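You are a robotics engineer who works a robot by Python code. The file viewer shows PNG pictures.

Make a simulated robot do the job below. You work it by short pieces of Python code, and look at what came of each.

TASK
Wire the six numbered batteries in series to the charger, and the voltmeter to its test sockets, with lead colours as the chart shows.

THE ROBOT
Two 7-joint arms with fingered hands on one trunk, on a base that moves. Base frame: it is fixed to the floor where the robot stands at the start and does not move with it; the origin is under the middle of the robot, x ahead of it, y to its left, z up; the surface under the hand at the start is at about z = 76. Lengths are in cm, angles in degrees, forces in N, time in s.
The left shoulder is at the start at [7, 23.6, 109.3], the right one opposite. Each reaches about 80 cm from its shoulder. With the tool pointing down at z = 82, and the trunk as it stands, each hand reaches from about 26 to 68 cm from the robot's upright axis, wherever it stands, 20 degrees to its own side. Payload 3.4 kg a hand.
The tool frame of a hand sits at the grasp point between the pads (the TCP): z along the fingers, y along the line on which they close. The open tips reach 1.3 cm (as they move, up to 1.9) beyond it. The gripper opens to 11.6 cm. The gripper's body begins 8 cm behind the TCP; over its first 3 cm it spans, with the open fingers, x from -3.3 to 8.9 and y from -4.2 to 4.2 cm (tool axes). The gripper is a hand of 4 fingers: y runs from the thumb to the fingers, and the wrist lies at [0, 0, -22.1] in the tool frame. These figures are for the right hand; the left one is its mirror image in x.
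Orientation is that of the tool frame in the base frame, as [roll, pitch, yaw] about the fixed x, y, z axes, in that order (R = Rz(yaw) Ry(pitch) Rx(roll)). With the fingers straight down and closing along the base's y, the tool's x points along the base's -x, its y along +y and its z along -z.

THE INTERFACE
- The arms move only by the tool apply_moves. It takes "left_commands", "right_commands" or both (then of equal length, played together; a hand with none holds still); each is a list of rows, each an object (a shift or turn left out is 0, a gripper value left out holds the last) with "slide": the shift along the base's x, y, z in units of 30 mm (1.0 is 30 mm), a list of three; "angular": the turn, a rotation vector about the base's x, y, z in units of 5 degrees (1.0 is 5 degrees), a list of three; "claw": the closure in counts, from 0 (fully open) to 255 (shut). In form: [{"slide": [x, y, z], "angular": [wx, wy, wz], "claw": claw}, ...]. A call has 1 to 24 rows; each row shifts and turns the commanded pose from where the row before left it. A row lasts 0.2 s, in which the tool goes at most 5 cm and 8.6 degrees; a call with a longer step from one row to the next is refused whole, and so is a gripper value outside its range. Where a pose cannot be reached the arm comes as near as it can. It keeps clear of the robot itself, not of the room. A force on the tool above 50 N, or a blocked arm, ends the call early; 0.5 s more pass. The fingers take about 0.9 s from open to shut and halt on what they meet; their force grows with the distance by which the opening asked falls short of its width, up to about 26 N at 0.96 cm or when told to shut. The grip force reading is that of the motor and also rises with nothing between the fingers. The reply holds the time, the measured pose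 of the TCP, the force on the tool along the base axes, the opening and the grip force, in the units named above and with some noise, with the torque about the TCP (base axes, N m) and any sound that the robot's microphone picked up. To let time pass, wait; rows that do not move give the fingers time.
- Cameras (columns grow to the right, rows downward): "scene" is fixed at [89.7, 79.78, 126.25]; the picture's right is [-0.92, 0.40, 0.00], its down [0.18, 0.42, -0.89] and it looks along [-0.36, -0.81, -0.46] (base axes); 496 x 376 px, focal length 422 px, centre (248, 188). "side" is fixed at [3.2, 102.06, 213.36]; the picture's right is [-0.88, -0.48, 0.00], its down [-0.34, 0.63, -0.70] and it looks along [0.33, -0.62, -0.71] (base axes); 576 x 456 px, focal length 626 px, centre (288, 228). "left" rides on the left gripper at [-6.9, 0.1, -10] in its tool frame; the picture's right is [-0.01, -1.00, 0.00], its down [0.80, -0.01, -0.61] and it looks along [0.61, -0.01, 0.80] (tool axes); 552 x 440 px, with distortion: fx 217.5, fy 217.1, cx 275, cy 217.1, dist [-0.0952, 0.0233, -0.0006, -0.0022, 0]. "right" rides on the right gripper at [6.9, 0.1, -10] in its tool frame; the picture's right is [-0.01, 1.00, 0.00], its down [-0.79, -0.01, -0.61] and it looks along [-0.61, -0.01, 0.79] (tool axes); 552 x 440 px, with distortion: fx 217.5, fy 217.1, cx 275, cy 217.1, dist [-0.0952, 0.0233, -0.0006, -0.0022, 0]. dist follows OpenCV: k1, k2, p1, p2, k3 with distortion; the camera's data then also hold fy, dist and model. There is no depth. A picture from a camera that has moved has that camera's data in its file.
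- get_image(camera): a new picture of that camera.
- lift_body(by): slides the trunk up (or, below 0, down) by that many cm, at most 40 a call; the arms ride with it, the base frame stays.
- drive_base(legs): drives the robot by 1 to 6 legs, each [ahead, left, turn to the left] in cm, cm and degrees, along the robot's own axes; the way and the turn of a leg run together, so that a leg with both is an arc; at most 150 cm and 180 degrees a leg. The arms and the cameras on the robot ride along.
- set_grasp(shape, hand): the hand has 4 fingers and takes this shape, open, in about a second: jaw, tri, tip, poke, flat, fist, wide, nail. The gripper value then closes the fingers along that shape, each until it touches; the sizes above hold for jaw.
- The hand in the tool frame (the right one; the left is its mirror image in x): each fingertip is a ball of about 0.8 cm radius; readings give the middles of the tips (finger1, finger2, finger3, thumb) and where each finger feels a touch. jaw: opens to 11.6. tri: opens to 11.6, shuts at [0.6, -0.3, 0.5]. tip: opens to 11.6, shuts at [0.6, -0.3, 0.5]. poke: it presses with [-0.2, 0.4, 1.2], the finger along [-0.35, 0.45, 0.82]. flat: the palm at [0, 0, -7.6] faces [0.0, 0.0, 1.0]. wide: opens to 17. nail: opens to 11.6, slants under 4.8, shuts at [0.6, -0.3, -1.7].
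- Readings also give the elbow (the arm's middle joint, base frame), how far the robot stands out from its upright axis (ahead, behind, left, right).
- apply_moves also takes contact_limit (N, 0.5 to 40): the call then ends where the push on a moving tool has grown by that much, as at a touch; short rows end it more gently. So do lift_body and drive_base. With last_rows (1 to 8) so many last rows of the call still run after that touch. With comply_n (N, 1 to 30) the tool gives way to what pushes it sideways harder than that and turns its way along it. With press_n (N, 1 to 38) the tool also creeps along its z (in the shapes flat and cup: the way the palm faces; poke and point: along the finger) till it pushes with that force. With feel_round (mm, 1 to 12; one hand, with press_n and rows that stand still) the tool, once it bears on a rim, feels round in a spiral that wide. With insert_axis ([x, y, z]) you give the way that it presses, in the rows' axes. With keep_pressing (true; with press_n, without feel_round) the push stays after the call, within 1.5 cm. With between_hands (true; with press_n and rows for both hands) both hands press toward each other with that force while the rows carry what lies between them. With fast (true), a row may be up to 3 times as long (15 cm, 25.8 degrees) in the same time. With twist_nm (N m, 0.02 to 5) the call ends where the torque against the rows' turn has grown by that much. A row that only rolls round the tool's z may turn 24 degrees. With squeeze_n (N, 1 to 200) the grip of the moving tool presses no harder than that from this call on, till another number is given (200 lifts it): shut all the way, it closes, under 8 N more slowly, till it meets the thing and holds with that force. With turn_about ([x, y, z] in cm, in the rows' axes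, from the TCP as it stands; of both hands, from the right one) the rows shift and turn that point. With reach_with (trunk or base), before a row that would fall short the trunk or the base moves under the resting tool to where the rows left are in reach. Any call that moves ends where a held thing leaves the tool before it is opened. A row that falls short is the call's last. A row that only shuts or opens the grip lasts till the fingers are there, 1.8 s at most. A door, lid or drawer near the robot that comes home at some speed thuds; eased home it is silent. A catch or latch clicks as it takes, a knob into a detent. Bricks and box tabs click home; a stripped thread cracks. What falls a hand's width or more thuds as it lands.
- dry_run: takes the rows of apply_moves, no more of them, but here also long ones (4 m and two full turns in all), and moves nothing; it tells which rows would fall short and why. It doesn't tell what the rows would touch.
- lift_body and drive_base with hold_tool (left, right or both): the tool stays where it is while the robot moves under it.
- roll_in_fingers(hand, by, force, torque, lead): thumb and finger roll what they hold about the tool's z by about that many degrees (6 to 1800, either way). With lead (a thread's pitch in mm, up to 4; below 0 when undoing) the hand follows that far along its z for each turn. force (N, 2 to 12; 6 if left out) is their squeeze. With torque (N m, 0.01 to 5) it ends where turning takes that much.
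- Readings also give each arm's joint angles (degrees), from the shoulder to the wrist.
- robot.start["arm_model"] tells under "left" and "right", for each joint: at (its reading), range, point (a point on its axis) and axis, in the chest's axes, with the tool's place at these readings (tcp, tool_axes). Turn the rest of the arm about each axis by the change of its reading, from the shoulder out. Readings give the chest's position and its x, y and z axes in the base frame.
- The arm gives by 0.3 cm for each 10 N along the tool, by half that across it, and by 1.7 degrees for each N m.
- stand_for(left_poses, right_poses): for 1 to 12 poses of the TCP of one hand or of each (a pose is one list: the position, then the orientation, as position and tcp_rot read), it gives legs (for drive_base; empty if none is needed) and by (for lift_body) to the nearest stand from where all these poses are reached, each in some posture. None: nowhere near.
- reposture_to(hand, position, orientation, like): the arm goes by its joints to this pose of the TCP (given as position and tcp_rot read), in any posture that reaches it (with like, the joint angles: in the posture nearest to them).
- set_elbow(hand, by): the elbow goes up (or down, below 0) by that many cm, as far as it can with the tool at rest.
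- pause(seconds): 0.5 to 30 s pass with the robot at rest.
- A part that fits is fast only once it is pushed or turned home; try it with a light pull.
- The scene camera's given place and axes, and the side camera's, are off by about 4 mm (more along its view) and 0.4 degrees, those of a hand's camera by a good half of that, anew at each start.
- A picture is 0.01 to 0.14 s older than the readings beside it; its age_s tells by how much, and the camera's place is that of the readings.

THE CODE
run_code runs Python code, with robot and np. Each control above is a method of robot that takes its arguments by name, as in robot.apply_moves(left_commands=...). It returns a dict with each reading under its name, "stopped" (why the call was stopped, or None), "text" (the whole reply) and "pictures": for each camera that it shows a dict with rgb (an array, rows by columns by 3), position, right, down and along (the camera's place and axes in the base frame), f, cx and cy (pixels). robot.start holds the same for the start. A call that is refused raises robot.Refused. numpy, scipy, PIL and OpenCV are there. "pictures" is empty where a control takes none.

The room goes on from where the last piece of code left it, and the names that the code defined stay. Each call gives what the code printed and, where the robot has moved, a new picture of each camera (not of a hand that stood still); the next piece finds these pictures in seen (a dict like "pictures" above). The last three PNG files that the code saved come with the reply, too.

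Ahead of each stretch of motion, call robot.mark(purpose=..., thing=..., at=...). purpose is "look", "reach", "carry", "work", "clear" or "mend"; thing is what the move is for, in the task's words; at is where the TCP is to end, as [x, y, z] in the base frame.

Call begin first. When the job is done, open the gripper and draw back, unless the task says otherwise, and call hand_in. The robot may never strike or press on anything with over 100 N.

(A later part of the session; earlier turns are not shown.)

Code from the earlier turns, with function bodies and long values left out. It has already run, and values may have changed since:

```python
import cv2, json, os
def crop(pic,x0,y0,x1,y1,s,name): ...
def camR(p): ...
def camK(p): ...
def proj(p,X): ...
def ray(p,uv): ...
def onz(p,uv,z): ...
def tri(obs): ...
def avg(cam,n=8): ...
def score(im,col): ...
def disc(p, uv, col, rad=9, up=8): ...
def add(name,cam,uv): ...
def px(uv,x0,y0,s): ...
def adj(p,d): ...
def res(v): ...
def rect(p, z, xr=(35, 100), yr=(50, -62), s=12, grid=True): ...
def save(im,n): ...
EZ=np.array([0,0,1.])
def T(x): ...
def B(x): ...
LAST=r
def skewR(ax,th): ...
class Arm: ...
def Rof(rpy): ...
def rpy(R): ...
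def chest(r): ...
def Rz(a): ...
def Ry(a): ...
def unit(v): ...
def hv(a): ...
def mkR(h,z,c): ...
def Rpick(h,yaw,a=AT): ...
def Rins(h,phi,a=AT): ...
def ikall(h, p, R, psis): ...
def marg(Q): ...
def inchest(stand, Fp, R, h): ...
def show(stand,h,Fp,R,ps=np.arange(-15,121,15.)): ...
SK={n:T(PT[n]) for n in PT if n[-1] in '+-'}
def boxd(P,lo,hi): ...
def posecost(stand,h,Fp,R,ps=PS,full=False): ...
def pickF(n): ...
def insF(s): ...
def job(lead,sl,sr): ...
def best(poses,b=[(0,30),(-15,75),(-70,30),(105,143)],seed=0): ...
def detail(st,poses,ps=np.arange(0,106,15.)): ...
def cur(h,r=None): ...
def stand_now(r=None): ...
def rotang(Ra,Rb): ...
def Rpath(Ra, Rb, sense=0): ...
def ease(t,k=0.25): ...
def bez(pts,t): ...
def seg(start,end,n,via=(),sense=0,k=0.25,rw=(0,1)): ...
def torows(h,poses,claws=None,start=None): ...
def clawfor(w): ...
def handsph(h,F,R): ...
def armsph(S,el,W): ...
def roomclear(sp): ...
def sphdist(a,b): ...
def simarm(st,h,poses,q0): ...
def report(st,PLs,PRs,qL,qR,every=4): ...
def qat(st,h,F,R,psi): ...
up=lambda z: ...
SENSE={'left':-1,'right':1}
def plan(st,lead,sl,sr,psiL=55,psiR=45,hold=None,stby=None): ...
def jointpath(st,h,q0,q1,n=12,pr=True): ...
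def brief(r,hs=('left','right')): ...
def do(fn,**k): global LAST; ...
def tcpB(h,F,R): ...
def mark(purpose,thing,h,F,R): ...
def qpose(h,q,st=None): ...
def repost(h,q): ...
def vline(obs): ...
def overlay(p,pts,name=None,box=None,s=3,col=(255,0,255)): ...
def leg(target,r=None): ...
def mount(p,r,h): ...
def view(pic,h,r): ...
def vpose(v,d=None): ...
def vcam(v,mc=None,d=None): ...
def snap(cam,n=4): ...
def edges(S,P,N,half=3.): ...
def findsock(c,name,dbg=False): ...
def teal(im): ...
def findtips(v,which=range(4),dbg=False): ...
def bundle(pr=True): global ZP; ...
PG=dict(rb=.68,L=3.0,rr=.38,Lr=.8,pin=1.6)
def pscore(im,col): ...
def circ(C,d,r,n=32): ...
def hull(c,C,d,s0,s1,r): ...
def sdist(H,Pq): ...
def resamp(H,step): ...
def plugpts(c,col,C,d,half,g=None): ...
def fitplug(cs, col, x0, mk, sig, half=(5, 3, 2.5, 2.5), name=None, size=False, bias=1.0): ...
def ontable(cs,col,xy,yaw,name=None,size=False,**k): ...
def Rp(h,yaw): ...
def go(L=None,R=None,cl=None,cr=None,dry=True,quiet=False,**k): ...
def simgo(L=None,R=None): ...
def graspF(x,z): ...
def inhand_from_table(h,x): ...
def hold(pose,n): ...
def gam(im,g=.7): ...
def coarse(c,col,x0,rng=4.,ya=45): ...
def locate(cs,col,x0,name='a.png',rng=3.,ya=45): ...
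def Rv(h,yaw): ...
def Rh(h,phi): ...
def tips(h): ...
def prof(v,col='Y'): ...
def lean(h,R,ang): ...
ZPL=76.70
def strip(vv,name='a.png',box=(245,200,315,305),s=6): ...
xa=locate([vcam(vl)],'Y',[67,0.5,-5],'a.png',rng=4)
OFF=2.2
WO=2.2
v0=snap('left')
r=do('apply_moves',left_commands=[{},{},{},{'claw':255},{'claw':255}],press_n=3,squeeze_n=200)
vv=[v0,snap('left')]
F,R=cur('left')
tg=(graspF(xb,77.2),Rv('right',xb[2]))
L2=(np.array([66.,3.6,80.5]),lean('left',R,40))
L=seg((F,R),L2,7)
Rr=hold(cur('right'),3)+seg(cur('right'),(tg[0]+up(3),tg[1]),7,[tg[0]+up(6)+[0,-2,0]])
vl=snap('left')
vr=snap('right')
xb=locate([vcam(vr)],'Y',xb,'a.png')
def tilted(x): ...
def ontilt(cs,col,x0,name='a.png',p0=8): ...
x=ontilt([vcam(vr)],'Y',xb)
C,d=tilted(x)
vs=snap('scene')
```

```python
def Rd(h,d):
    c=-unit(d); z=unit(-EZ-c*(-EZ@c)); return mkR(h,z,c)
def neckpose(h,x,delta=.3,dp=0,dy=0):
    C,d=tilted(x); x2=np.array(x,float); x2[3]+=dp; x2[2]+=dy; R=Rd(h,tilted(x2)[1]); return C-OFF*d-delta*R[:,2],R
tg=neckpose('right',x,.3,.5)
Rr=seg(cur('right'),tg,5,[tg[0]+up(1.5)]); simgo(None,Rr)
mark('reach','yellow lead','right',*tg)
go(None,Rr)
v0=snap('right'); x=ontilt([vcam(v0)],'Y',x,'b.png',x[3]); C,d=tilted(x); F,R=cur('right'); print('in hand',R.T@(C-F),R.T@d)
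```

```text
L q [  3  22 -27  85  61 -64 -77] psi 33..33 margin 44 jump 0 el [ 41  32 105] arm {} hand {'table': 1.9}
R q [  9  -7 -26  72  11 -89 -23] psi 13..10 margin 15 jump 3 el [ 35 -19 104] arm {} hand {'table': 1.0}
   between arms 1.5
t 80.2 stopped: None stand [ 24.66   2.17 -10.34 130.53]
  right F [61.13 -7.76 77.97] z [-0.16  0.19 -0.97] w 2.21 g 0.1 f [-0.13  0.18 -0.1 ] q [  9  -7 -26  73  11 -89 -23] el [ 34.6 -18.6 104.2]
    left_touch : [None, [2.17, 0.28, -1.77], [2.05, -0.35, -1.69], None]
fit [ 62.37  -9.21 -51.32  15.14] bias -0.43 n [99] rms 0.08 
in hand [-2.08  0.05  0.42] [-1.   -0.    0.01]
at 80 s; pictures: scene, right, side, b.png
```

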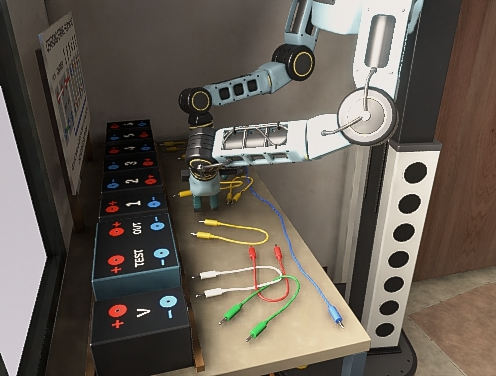

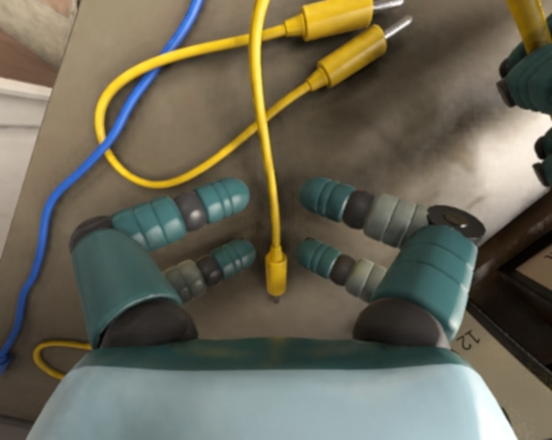

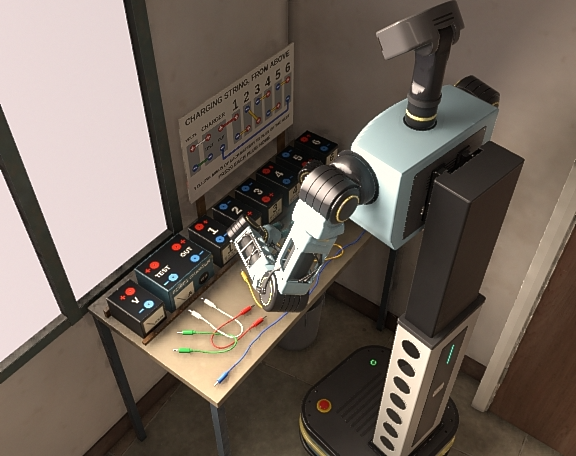

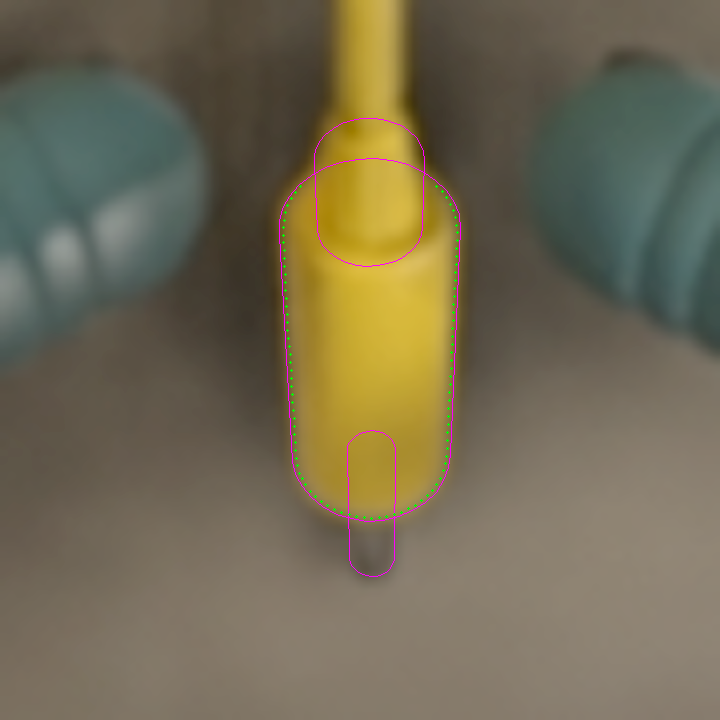

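```python
go(None,None,None,[255,255],squeeze_n=200); tips('right'); tips('left')
vr=snap('right'); vl=snap('left'); strip([vl,vr],'b.png',box=(240,150,320,320),s=6)
```

```text
t 81.9 stopped: None stand [ 24.65   2.17 -10.34 130.53]
  right F [61.1  -7.74 77.97] z [-0.16  0.2  -0.97] w 0.0 g 25.8 f [-0.1   0.25  0.16] q [  9  -7 -26  73  11 -89 -23] el [ 34.3 -18.7 104.5]
    left_touch : [None, [2.23, 0.29, -1.69], [2.09, -0.29, -1.73], None]
    right_touch : [None, [-2.3, 0.3, -0.89], [-2.28, -0.28, -0.93], None]
   tips [[1.85, 0.45, -1.94], [-1.84, 0.66, -1.72], [-1.92, -0.56, -1.72], [1.88, -0.4, -1.94]] touch [None, [-2.3, 0.3, -0.89], [-2.28, -0.28, -0.93], None]
   tips [[-1.91, 0.82, -1.8], [1.84, 0.82, -1.67], [1.93, -0.83, -1.68], [-1.92, -0.68, -1.73]] touch [None, [2.23, 0.29, -1.69], [2.09, -0.29, -1.73], None]
at 82 s; pictures: scene, right, side, b.png
```

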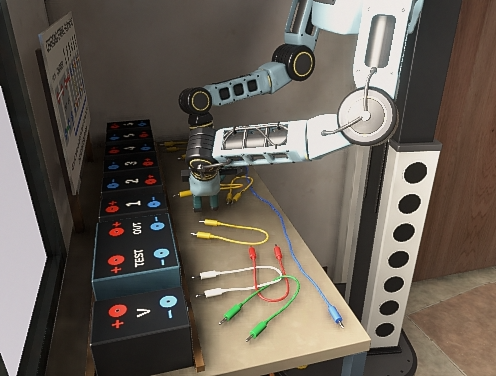

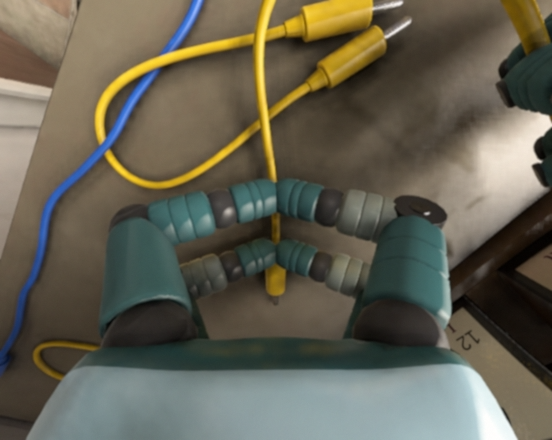

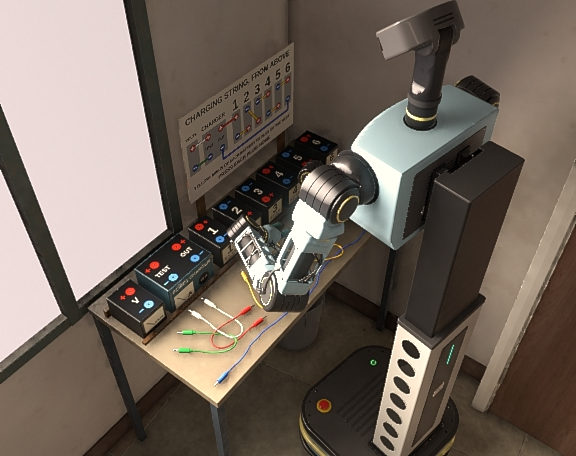

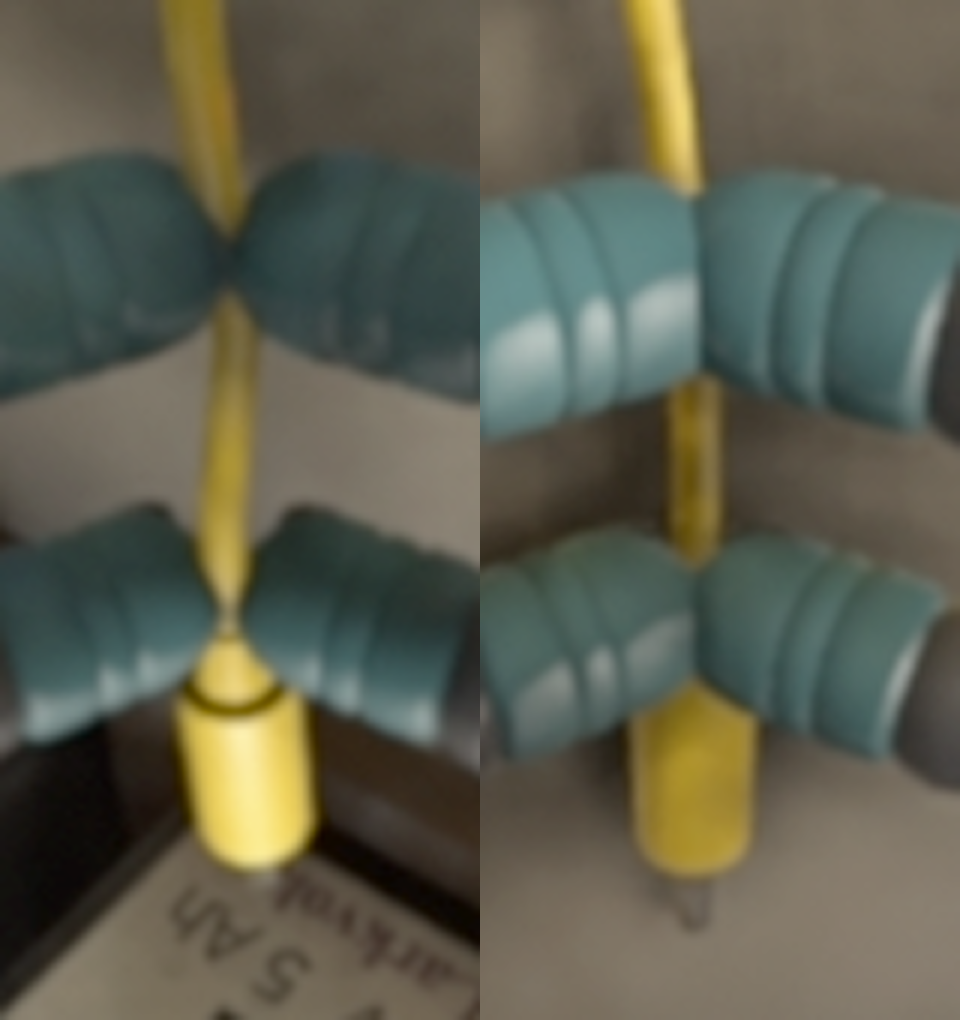

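```python
st=stand_now()
def hF(s,dz=0): return SK[s]+[0,0,3.3+dz]
for z in(130.5,126,122):
  for phi in(0,-15,-30):
    s2=np.r_[st[:3],z]; out=[]
    for s in('4+','3-'):
      for dz in(0,5):
        sc,q,el,W=posecost(s2,'left',hF(s,dz),Rh('left',phi),np.array([30,55,80.]),True)
        out.append('--' if q is None else str(np.round(q[1][[1,3,4,5,6]]).astype(int)))
    print(z,phi,*out)
```

```text
130.5 0 -- -- [ -12   26  -79  -62 -140] [   0   54  -69  -64 -158]
130.5 -15 -- [ -16   29  -82  -50 -144] [   2   46  -88  -49 -140] [  10   65  -76  -48 -155]
130.5 -30 -- [  -4   44  -93  -35 -138] [  10   51 -109  -35 -123] [  17   69  -91  -31 -142]
126 0 -- [ -25   22  -69  -64 -153] [  -1   52  -70  -64 -157] [   5   67  -64  -66 -168]
126 -15 [ -18   25  -84  -50 -141] [  -7   51  -70  -51 -161] [   9   63  -77  -48 -154] [  14   77  -67  -49 -167]
126 -30 [  -5   42  -95  -36 -136] [   2   60  -77  -34 -157] [  16   67  -93  -31 -140] [  21   80  -75  -30 -158]
122 0 -- [ -17   44  -63  -67 -167] [   4   64  -65  -66 -166] [   7   76  -59  -68 -176]
122 -15 [  -8   47  -73  -51 -158] [  -4   62  -63  -53 -171] [  13   74  -69  -49 -164] [  16   85  -59  -50 -176]
122 -30 [   1   57  -80  -34 -153] [   5   70  -64  -35 -170] [  20   78  -79  -30 -155] [  23   88  -62  -30 -172]
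at 82 s; pictures: none, as the robot has not moved
```

```python
robot.mark(purpose='mend',thing='yellow lead',at=tcpB('right',np.array([57,-27,90.]),Rv('right',-30)).round(1).tolist())
go(None,None,None,clawfor(WO),quiet=True)
F,R=cur('left'); FR,RR=cur('right')
f=Rpath(Rv('left',-7),Rh('left',-25),-SENSE['left'])
print([np.round(-f(t)[:,0],1).tolist() for t in(0,.25,.5,.75,1)])
L2=(np.array([63,2,93.]),f(.3)); R2=(np.array([58,-27,88.]),Rv('right',-30))
Rr=seg((FR,RR),R2,11,[FR+up(8)]); L=hold((F,R),3)+seg((F,R),L2,13,[F+up(8)])
simgo(L,Rr)
print(max(rotang(a[1],b[1]) for a,b in zip(L[:-1],L[1:])))
print(robot.dry_run(left_commands=torows('left',L),right_commands=torows('right',Rr+[Rr[-1]]*5))['text'])
```

```text
[[-1.0, 0.1, -0.0], [-0.5, 0.8, -0.3], [0.3, 0.9, -0.1], [0.5, 0.6, 0.6], [0.0, 0.0, 1.0]]
L q [  7  32 -51 125   7 -83 -87] psi 33..47 margin 19 jump 6 el [ 42  36 106] arm {} hand {'table': 1.9}
R q [  -3   22  -17  112   21 -102  -47] psi 10..27 margin 11 jump 5 el [ 27 -32 105] arm {'wall': 6.4} hand {'table': 1.5}
   between arms 2.5
8.109462757294445
every row is in reach
left fingertips at the last pose, as now bent (base frame): [[61.1, -3.9, 91.5], [61.9, -7.5, 92.7], [63.3, -7.0, 93.1], [62.5, -3.5, 91.8]]
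right fingertips at the last pose, as now bent (base frame): [[51.6, -31.2, 87.7], [54.6, -33.5, 87.7], [52.2, -36.5, 87.7], [49.2, -34.2, 87.8]]
at 83 s; pictures: scene, right, side
```

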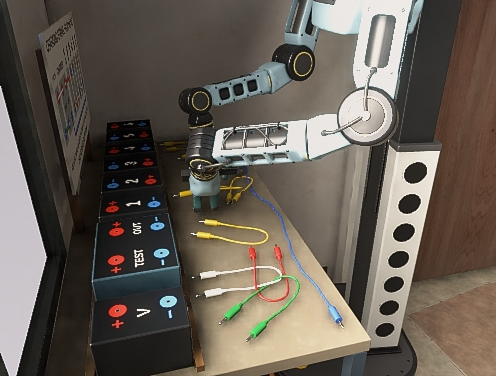

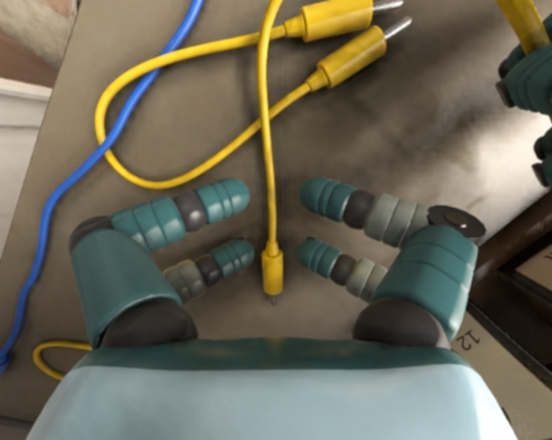

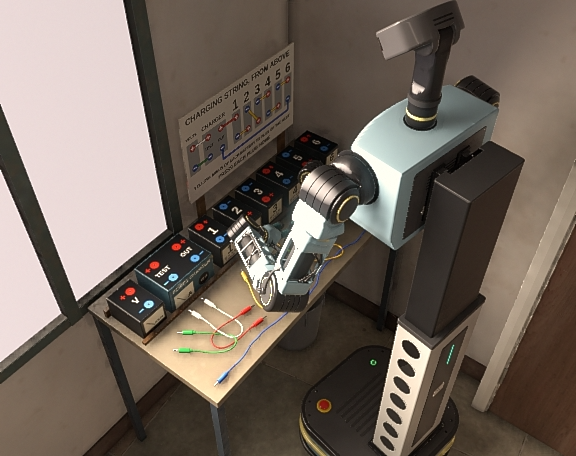

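```python
mark('carry','yellow lead','left',*L2)
go(L,Rr); tips('left')
vl=snap('left'); vs=snap('scene'); vd=snap('side'); vr=snap('right')
crop(gam(vs['pic']['rgb']),140,90,290,240,8,'a.png'); strip([vv[-1],vl],'b.png',box=(240,150,320,320),s=5)
```

```text
t 86.5 stopped: None stand [ 24.55   2.04 -10.34 130.53]
  left F [62.93  1.87 93.05] z [ 0.41 -0.19 -0.89] w 0.0 g 12.0 f [-0.08 -0.82 -0.5 ] q [  8  33 -52 125   7 -83 -86] el [ 42.7  35.5 106.9]
  right F [ 57.98 -27.    87.71] z [-0.  0. -1.] w 2.26 g 0.0 f [ 0.45 -0.34 -0.7 ] q [  -3   22  -16  112   20 -102  -47] el [ 26.8 -31.8 104.8]
    left_touch : [None, [2.2, 0.31, -1.72], [2.1, -0.3, -1.7], None]
   tips [[-1.91, 0.82, -1.8], [1.84, 0.82, -1.67], [1.93, -0.83, -1.68], [-1.92, -0.68, -1.73]] touch [None, [2.2, 0.31, -1.72], [2.1, -0.3, -1.7], None]
at 87 s; pictures: scene, right, left, side, a.png, b.png
```

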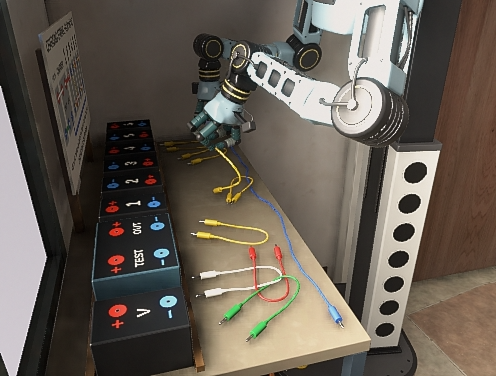

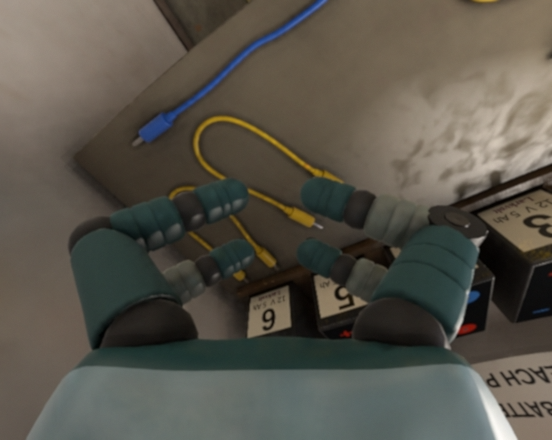

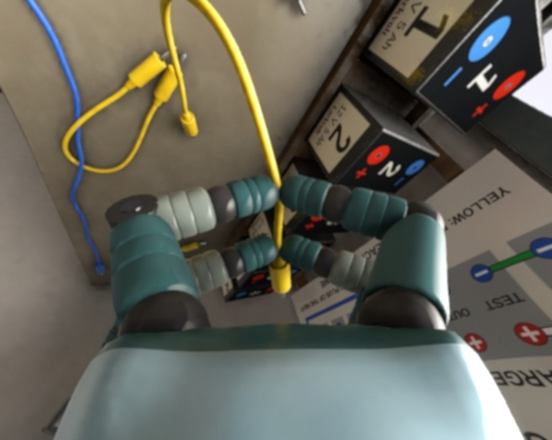

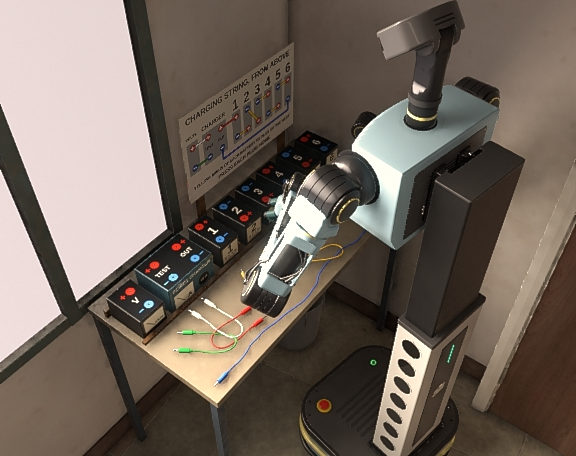

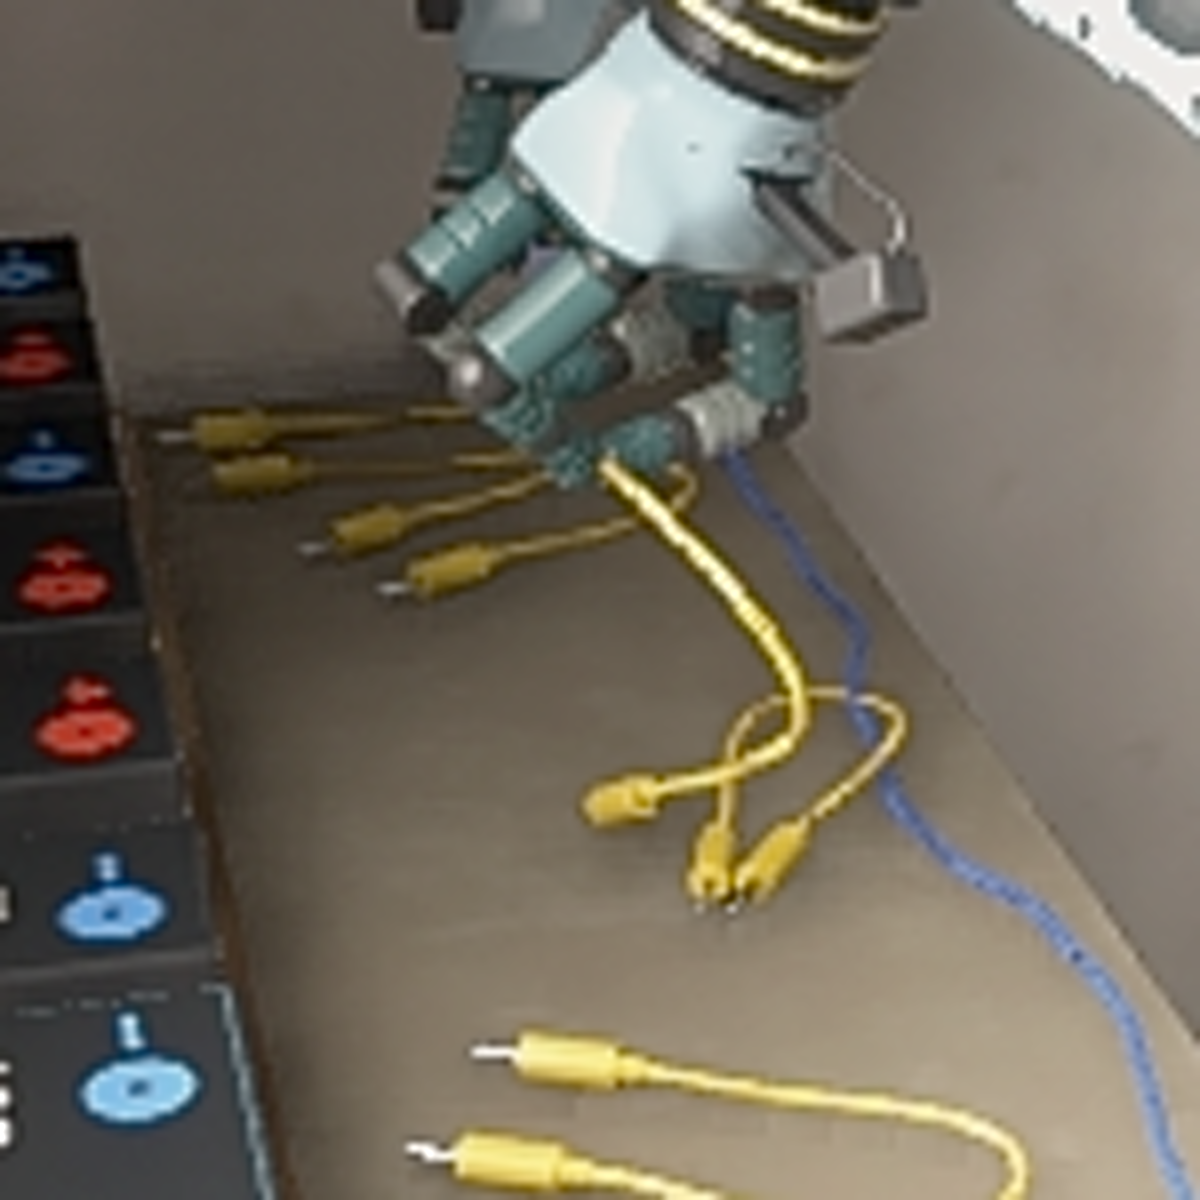

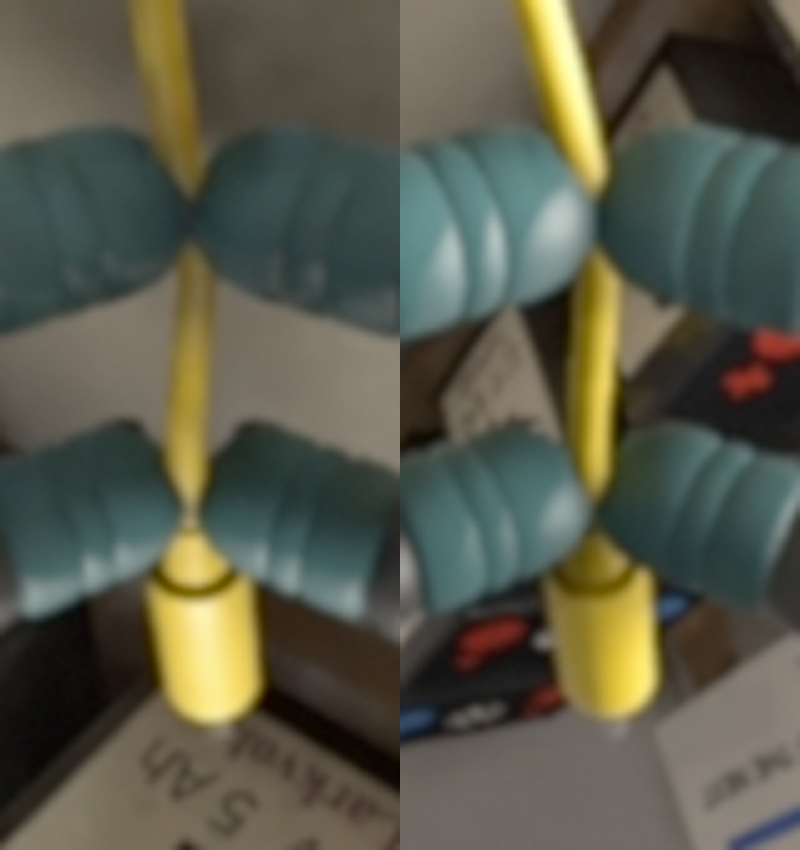

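```python
print(T(tri([(vcam(vs),px((615,803),140,90,8)),(vcam(vl),np.array([190.,124]))])[0]))
F,R=cur('left'); s2=stand_now()+[0,0,0,9]
L2=(np.array([70,-6,102.]),Rh('left',-25))
L=seg((F+up(9),R),L2,20,[],-SENSE['left'],k=.15)
print(max(rotang(a[1],b[1]) for a,b in zip(L[:-1],L[1:])))
FR,RR=cur('right')
report(s2,L,[(FR+up(9),RR)],LAST['left_joint angles'],LAST['right_joint angles'])
print(robot.dry_run(left_commands=torows('left',[(f_-up(9),r_) for f_,r_ in L]))['text'])
```

```text
[60.31 -1.18 77.5 ]
8.95387311292754
L q [  30   24  -92   91  -68  -66 -157] psi 49..76 margin 15 jump 5 el [ 50  30 117] arm {} hand {}
R q [  -3   21  -16  111   20 -101  -48] psi 26..26 margin 13 jump 0 el [ 27 -32 114] arm {'wall': 6.7} hand {}
   between arms 11.6
every row is in reach
left fingertips at the last pose, as now bent (base frame): [[68.9, -15.3, 96.7], [68.9, -15.4, 92.9], [68.1, -16.7, 92.9], [68.1, -16.6, 96.7]]
at 87 s; pictures: scene, side
```

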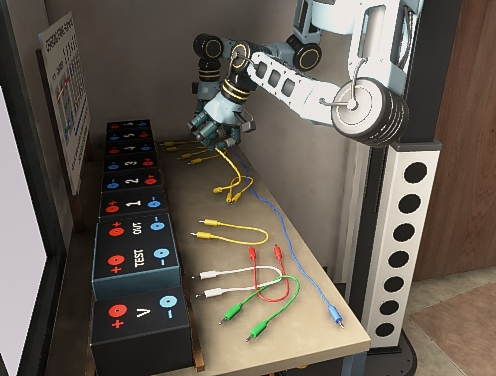

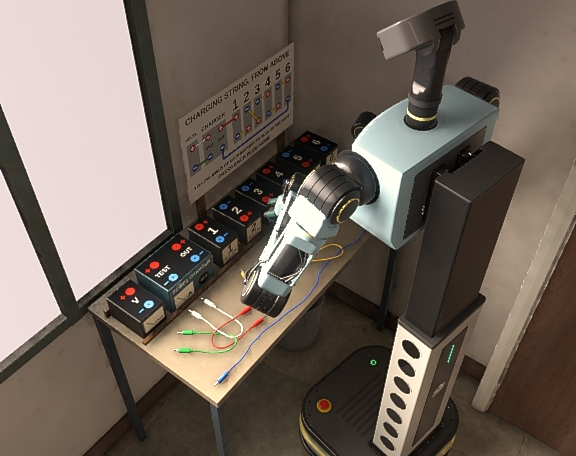

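```python
L2=(np.array([68,-6,102.]),Rh('left',-25))
mark('carry','yellow lead','left',*L2)
do('lift_body',by=9.)
L=seg(cur('left'),L2,22,[],-SENSE['left'],k=.15); simgo(L)
go(L); tips('left')
vl=snap('left'); vs=snap('scene'); vd=snap('side'); vr=snap('right')
crop(gam(vs['pic']['rgb']),120,50,290,220,7,'a.png'); crop(gam(vd['pic']['rgb']),210,130,350,280,7,'b.png')
```

```text
L q [  29   24  -93   93  -69  -69 -159] psi 48..75 margin 13 jump 4 el [ 49  30 116] arm {} hand {}
R q [  -3   21  -16  112   20 -102  -48] psi 26..26 margin 13 jump 0 el [ 27 -32 114] arm {'wall': 6.8} hand {}
   between arms 10.3
t 93.2 stopped: None stand [ 24.67   2.12 -10.34 139.42]
  left F [ 68.01  -5.9  101.95] z [ 0.91 -0.42 -0.  ] w 0.0 g 11.6 f [-0.18 -0.13 -0.4 ] q [  31   24  -96   94  -67  -70 -158] el [ 50.2  30.5 117. ]
    left_touch : [None, [2.24, 0.21, -1.75], [2.1, -0.26, -1.65], None]
   tips [[-1.91, 0.82, -1.8], [1.84, 0.82, -1.67], [1.93, -0.83, -1.68], [-1.91, -0.74, -1.66]] touch [None, [2.24, 0.21, -1.75], [2.1, -0.26, -1.65], None]
at 94 s; pictures: scene, right, left, side, a.png, b.png
```

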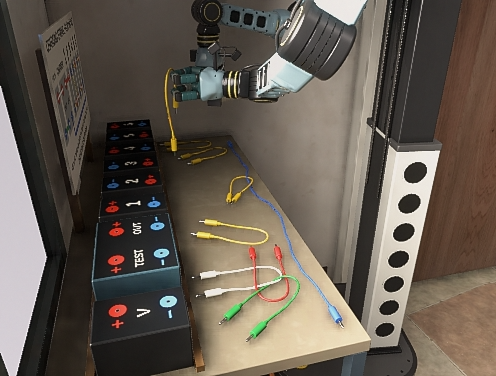

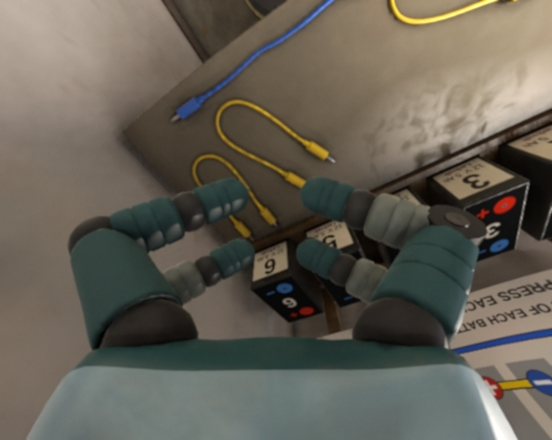

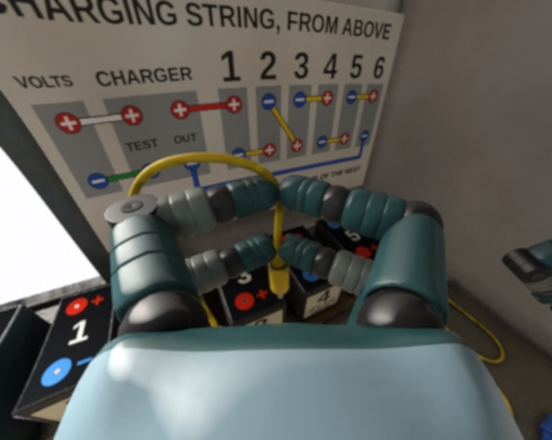

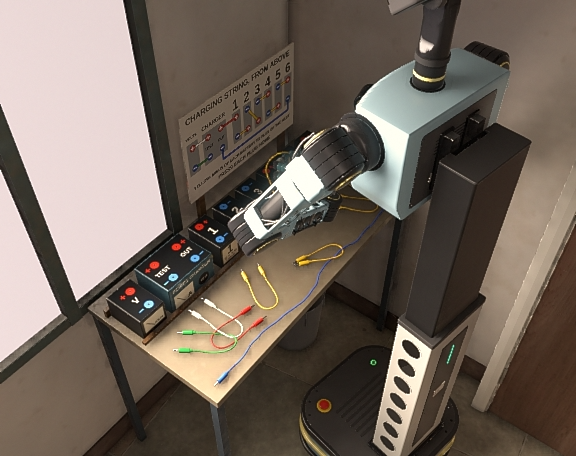

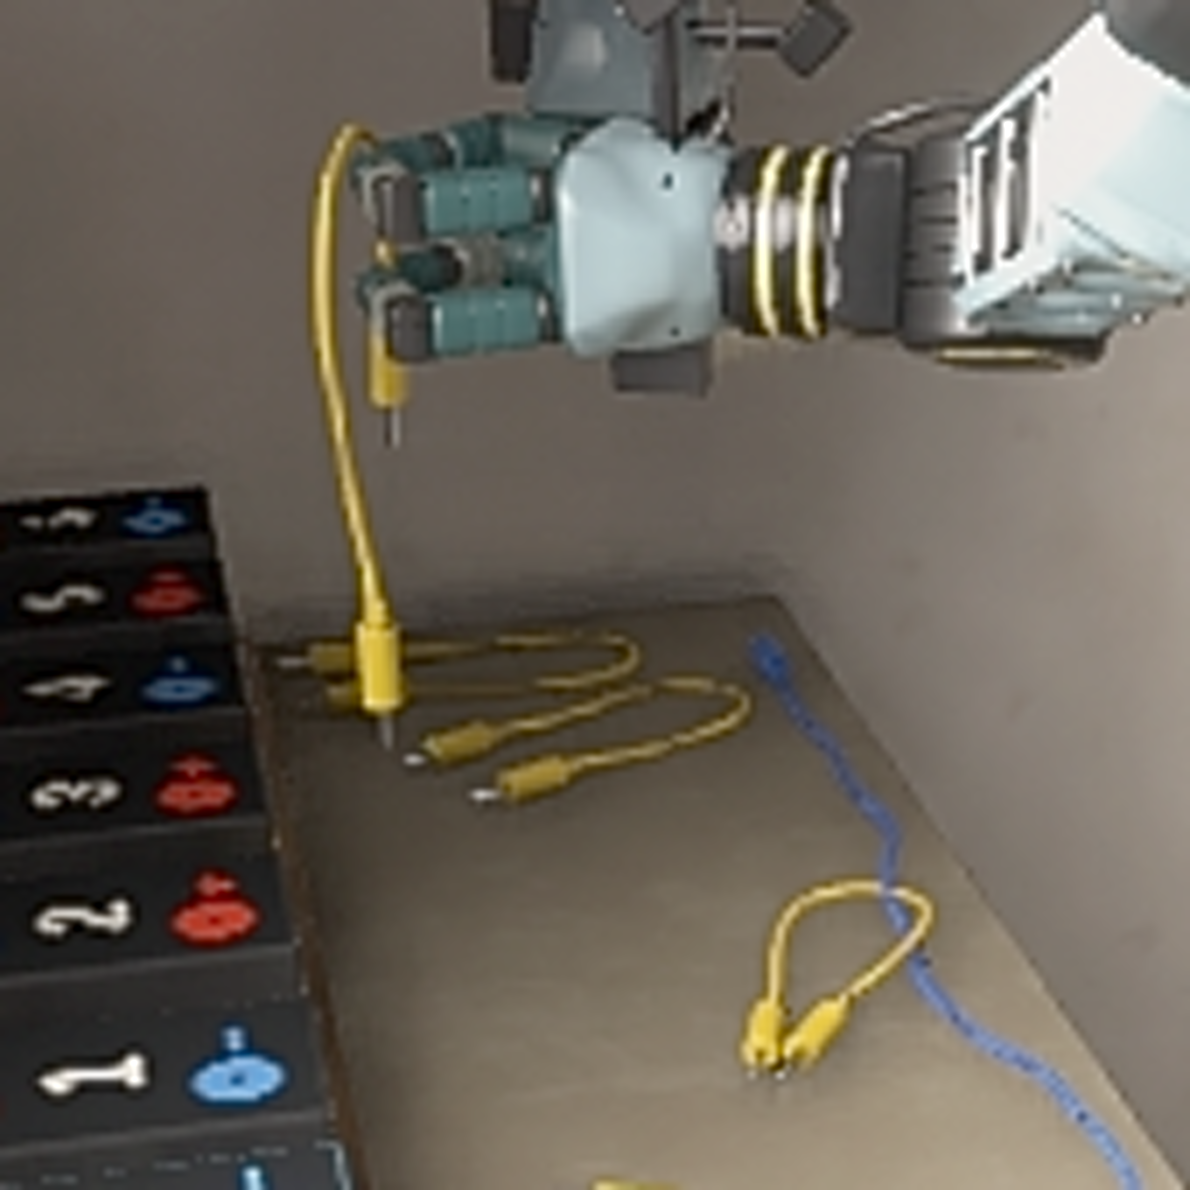

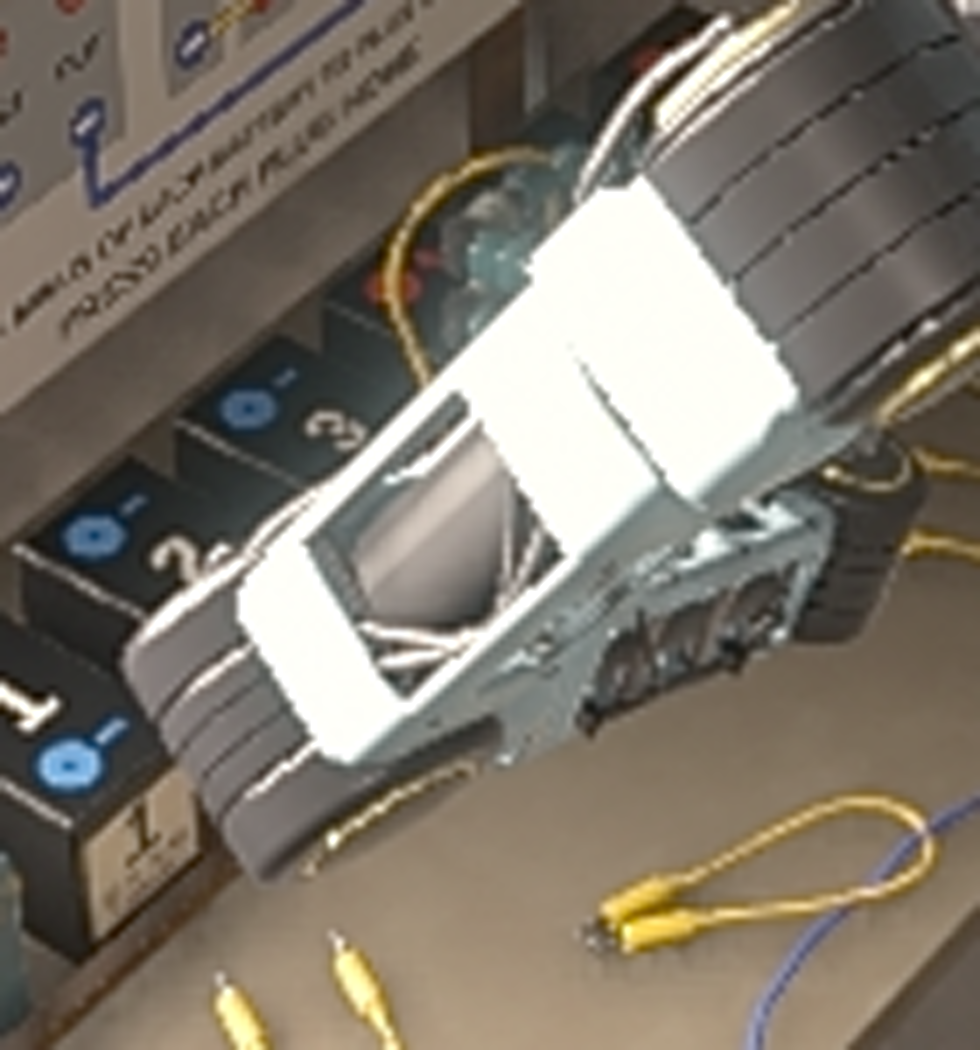

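```python
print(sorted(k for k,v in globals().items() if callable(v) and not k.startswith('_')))
print(LAST['text'])
vl=snap('left'); vs=snap('scene'); vd=snap('side'); vr=snap('right')
save(cv2.resize(gam(vl['pic']['rgb']),None,fx=2,fy=2,interpolation=cv2.INTER_CUBIC),'a.png')
save(cv2.resize(gam(vs['pic']['rgb']),None,fx=2.4,fy=2.4,interpolation=cv2.INTER_CUBIC),'b.png')
save(cv2.resize(gam(vd['pic']['rgb']),None,fx=2,fy=2,interpolation=cv2.INTER_CUBIC),'c.png')
```

```text
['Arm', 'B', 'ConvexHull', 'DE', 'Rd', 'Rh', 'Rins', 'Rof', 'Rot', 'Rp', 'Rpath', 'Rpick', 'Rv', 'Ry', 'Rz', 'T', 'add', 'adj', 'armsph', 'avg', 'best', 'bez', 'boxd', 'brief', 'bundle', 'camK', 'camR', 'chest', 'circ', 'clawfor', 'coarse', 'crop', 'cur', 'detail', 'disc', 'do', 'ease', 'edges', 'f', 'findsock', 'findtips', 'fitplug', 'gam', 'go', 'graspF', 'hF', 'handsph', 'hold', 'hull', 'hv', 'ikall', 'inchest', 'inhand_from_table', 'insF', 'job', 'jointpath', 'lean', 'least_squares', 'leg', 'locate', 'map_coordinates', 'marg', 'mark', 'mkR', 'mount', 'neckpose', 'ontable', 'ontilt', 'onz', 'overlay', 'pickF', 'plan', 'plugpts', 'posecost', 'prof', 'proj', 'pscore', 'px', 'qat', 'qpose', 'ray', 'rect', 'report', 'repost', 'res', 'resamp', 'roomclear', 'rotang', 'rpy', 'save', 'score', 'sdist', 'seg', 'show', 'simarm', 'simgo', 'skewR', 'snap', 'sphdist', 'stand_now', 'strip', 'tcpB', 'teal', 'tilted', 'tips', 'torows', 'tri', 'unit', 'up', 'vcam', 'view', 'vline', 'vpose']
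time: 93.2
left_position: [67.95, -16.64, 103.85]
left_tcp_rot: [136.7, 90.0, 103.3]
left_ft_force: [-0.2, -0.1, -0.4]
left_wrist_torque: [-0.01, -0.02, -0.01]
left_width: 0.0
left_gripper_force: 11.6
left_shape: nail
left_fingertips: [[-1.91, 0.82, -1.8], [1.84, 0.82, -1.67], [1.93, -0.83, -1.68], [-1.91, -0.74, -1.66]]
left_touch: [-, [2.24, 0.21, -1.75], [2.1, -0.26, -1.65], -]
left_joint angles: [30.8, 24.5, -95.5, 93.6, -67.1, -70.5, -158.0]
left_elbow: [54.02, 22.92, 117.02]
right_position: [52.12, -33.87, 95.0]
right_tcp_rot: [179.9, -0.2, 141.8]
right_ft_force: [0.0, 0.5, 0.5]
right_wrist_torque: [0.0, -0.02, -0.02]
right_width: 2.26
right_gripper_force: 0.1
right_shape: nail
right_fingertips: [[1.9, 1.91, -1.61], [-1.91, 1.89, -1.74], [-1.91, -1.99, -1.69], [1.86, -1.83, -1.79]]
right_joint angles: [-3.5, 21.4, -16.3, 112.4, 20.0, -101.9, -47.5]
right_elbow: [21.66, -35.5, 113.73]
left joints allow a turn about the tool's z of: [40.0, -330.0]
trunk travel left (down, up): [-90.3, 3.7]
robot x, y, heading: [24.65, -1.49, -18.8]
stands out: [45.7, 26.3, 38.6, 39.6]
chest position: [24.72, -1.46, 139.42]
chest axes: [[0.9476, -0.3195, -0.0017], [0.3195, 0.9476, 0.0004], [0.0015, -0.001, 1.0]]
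at 95 s; pictures: a.png, b.png, c.png
```

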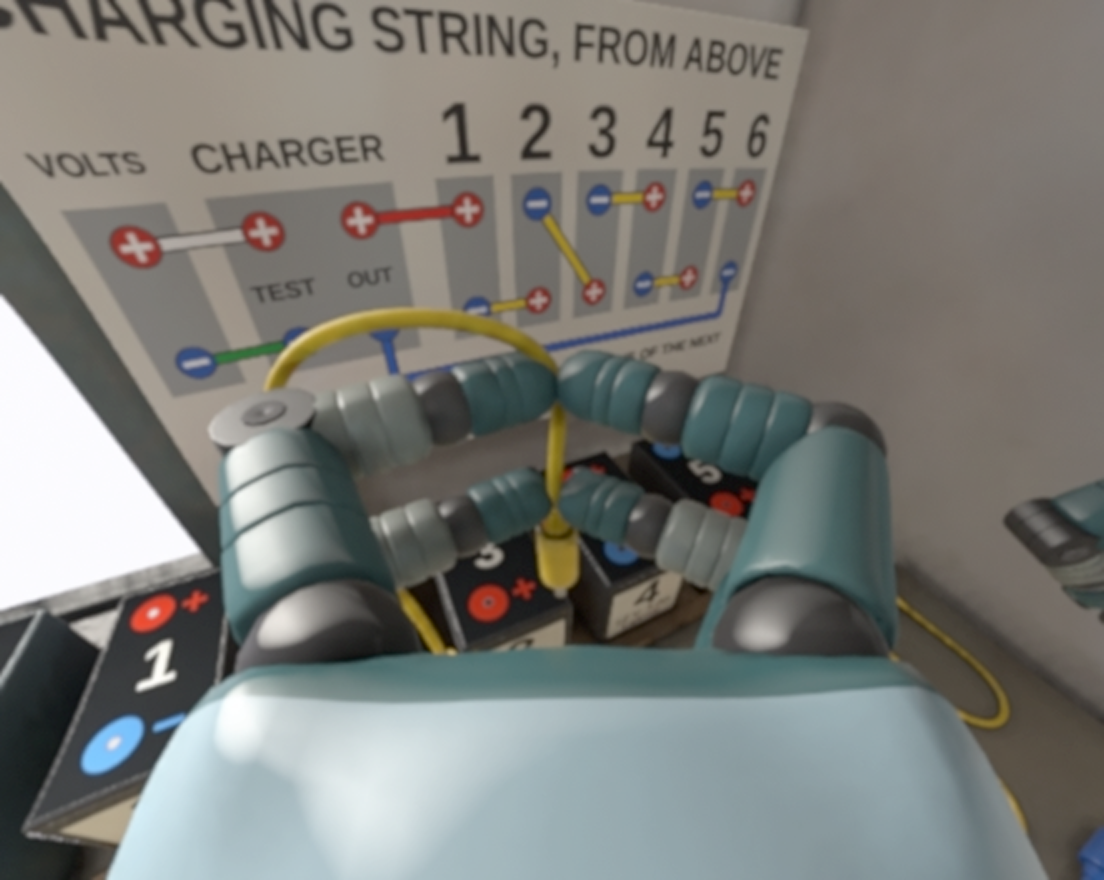

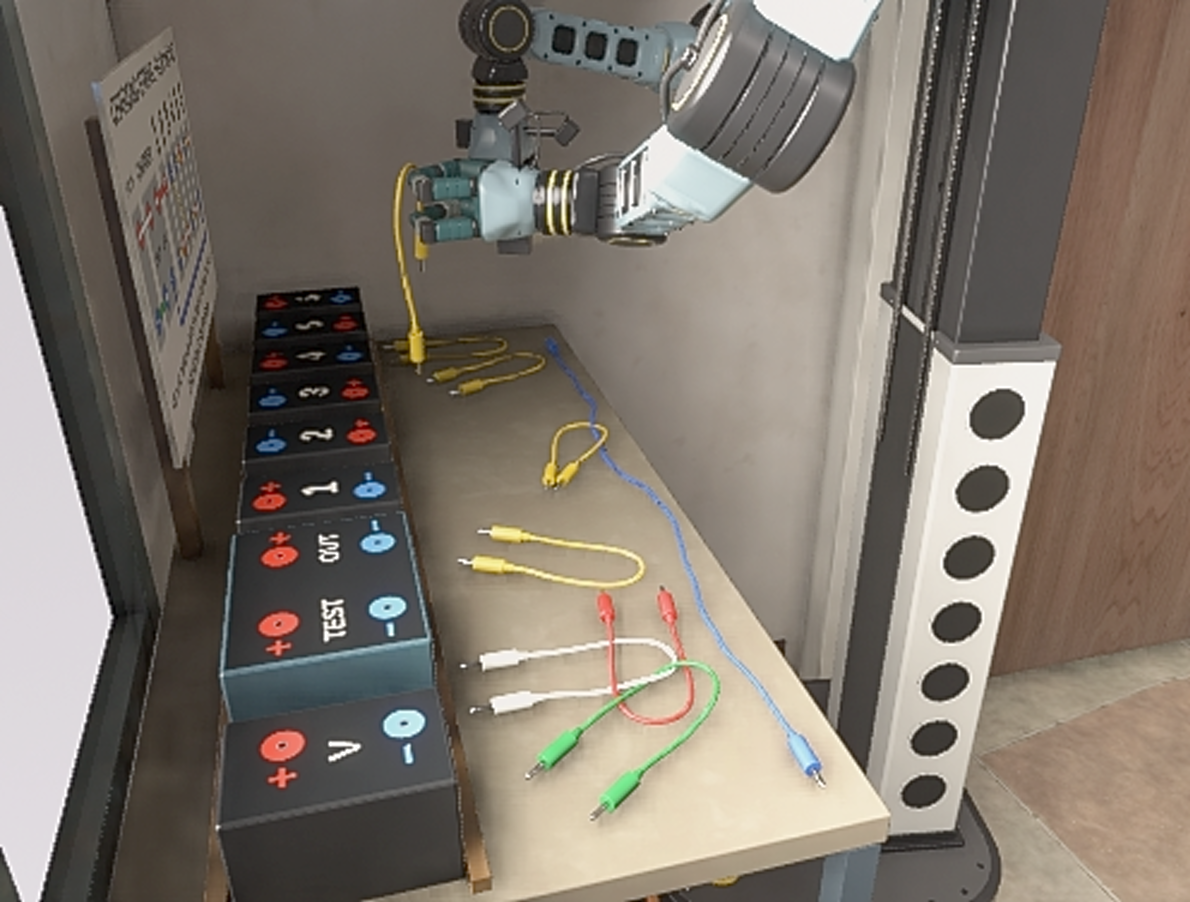

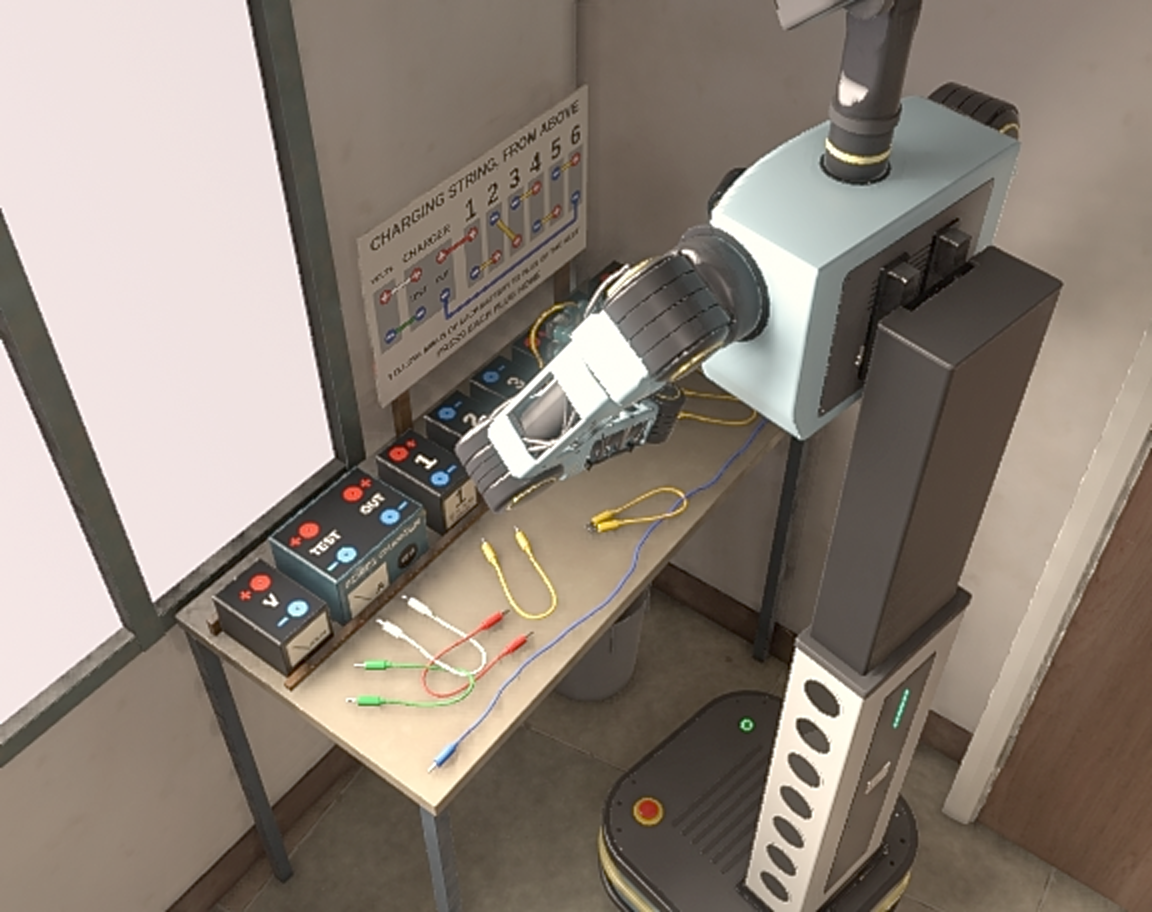

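```python
print(PG)
save(cv2.resize(gam(vr['pic']['rgb']),None,fx=2,fy=2,interpolation=cv2.INTER_CUBIC),'a.png')
crop(gam(vs['pic']['rgb']),140,55,220,170,8,'b.png')
crop(gam(vl['pic']['rgb']),170,140,330,340,5,'c.png')
```

```text
{'rb': 0.65, 'L': 2.8, 'rr': 0.38, 'Lr': 0.7, 'pin': 1.6}
at 95 s; pictures: a.png, b.png, c.png
```

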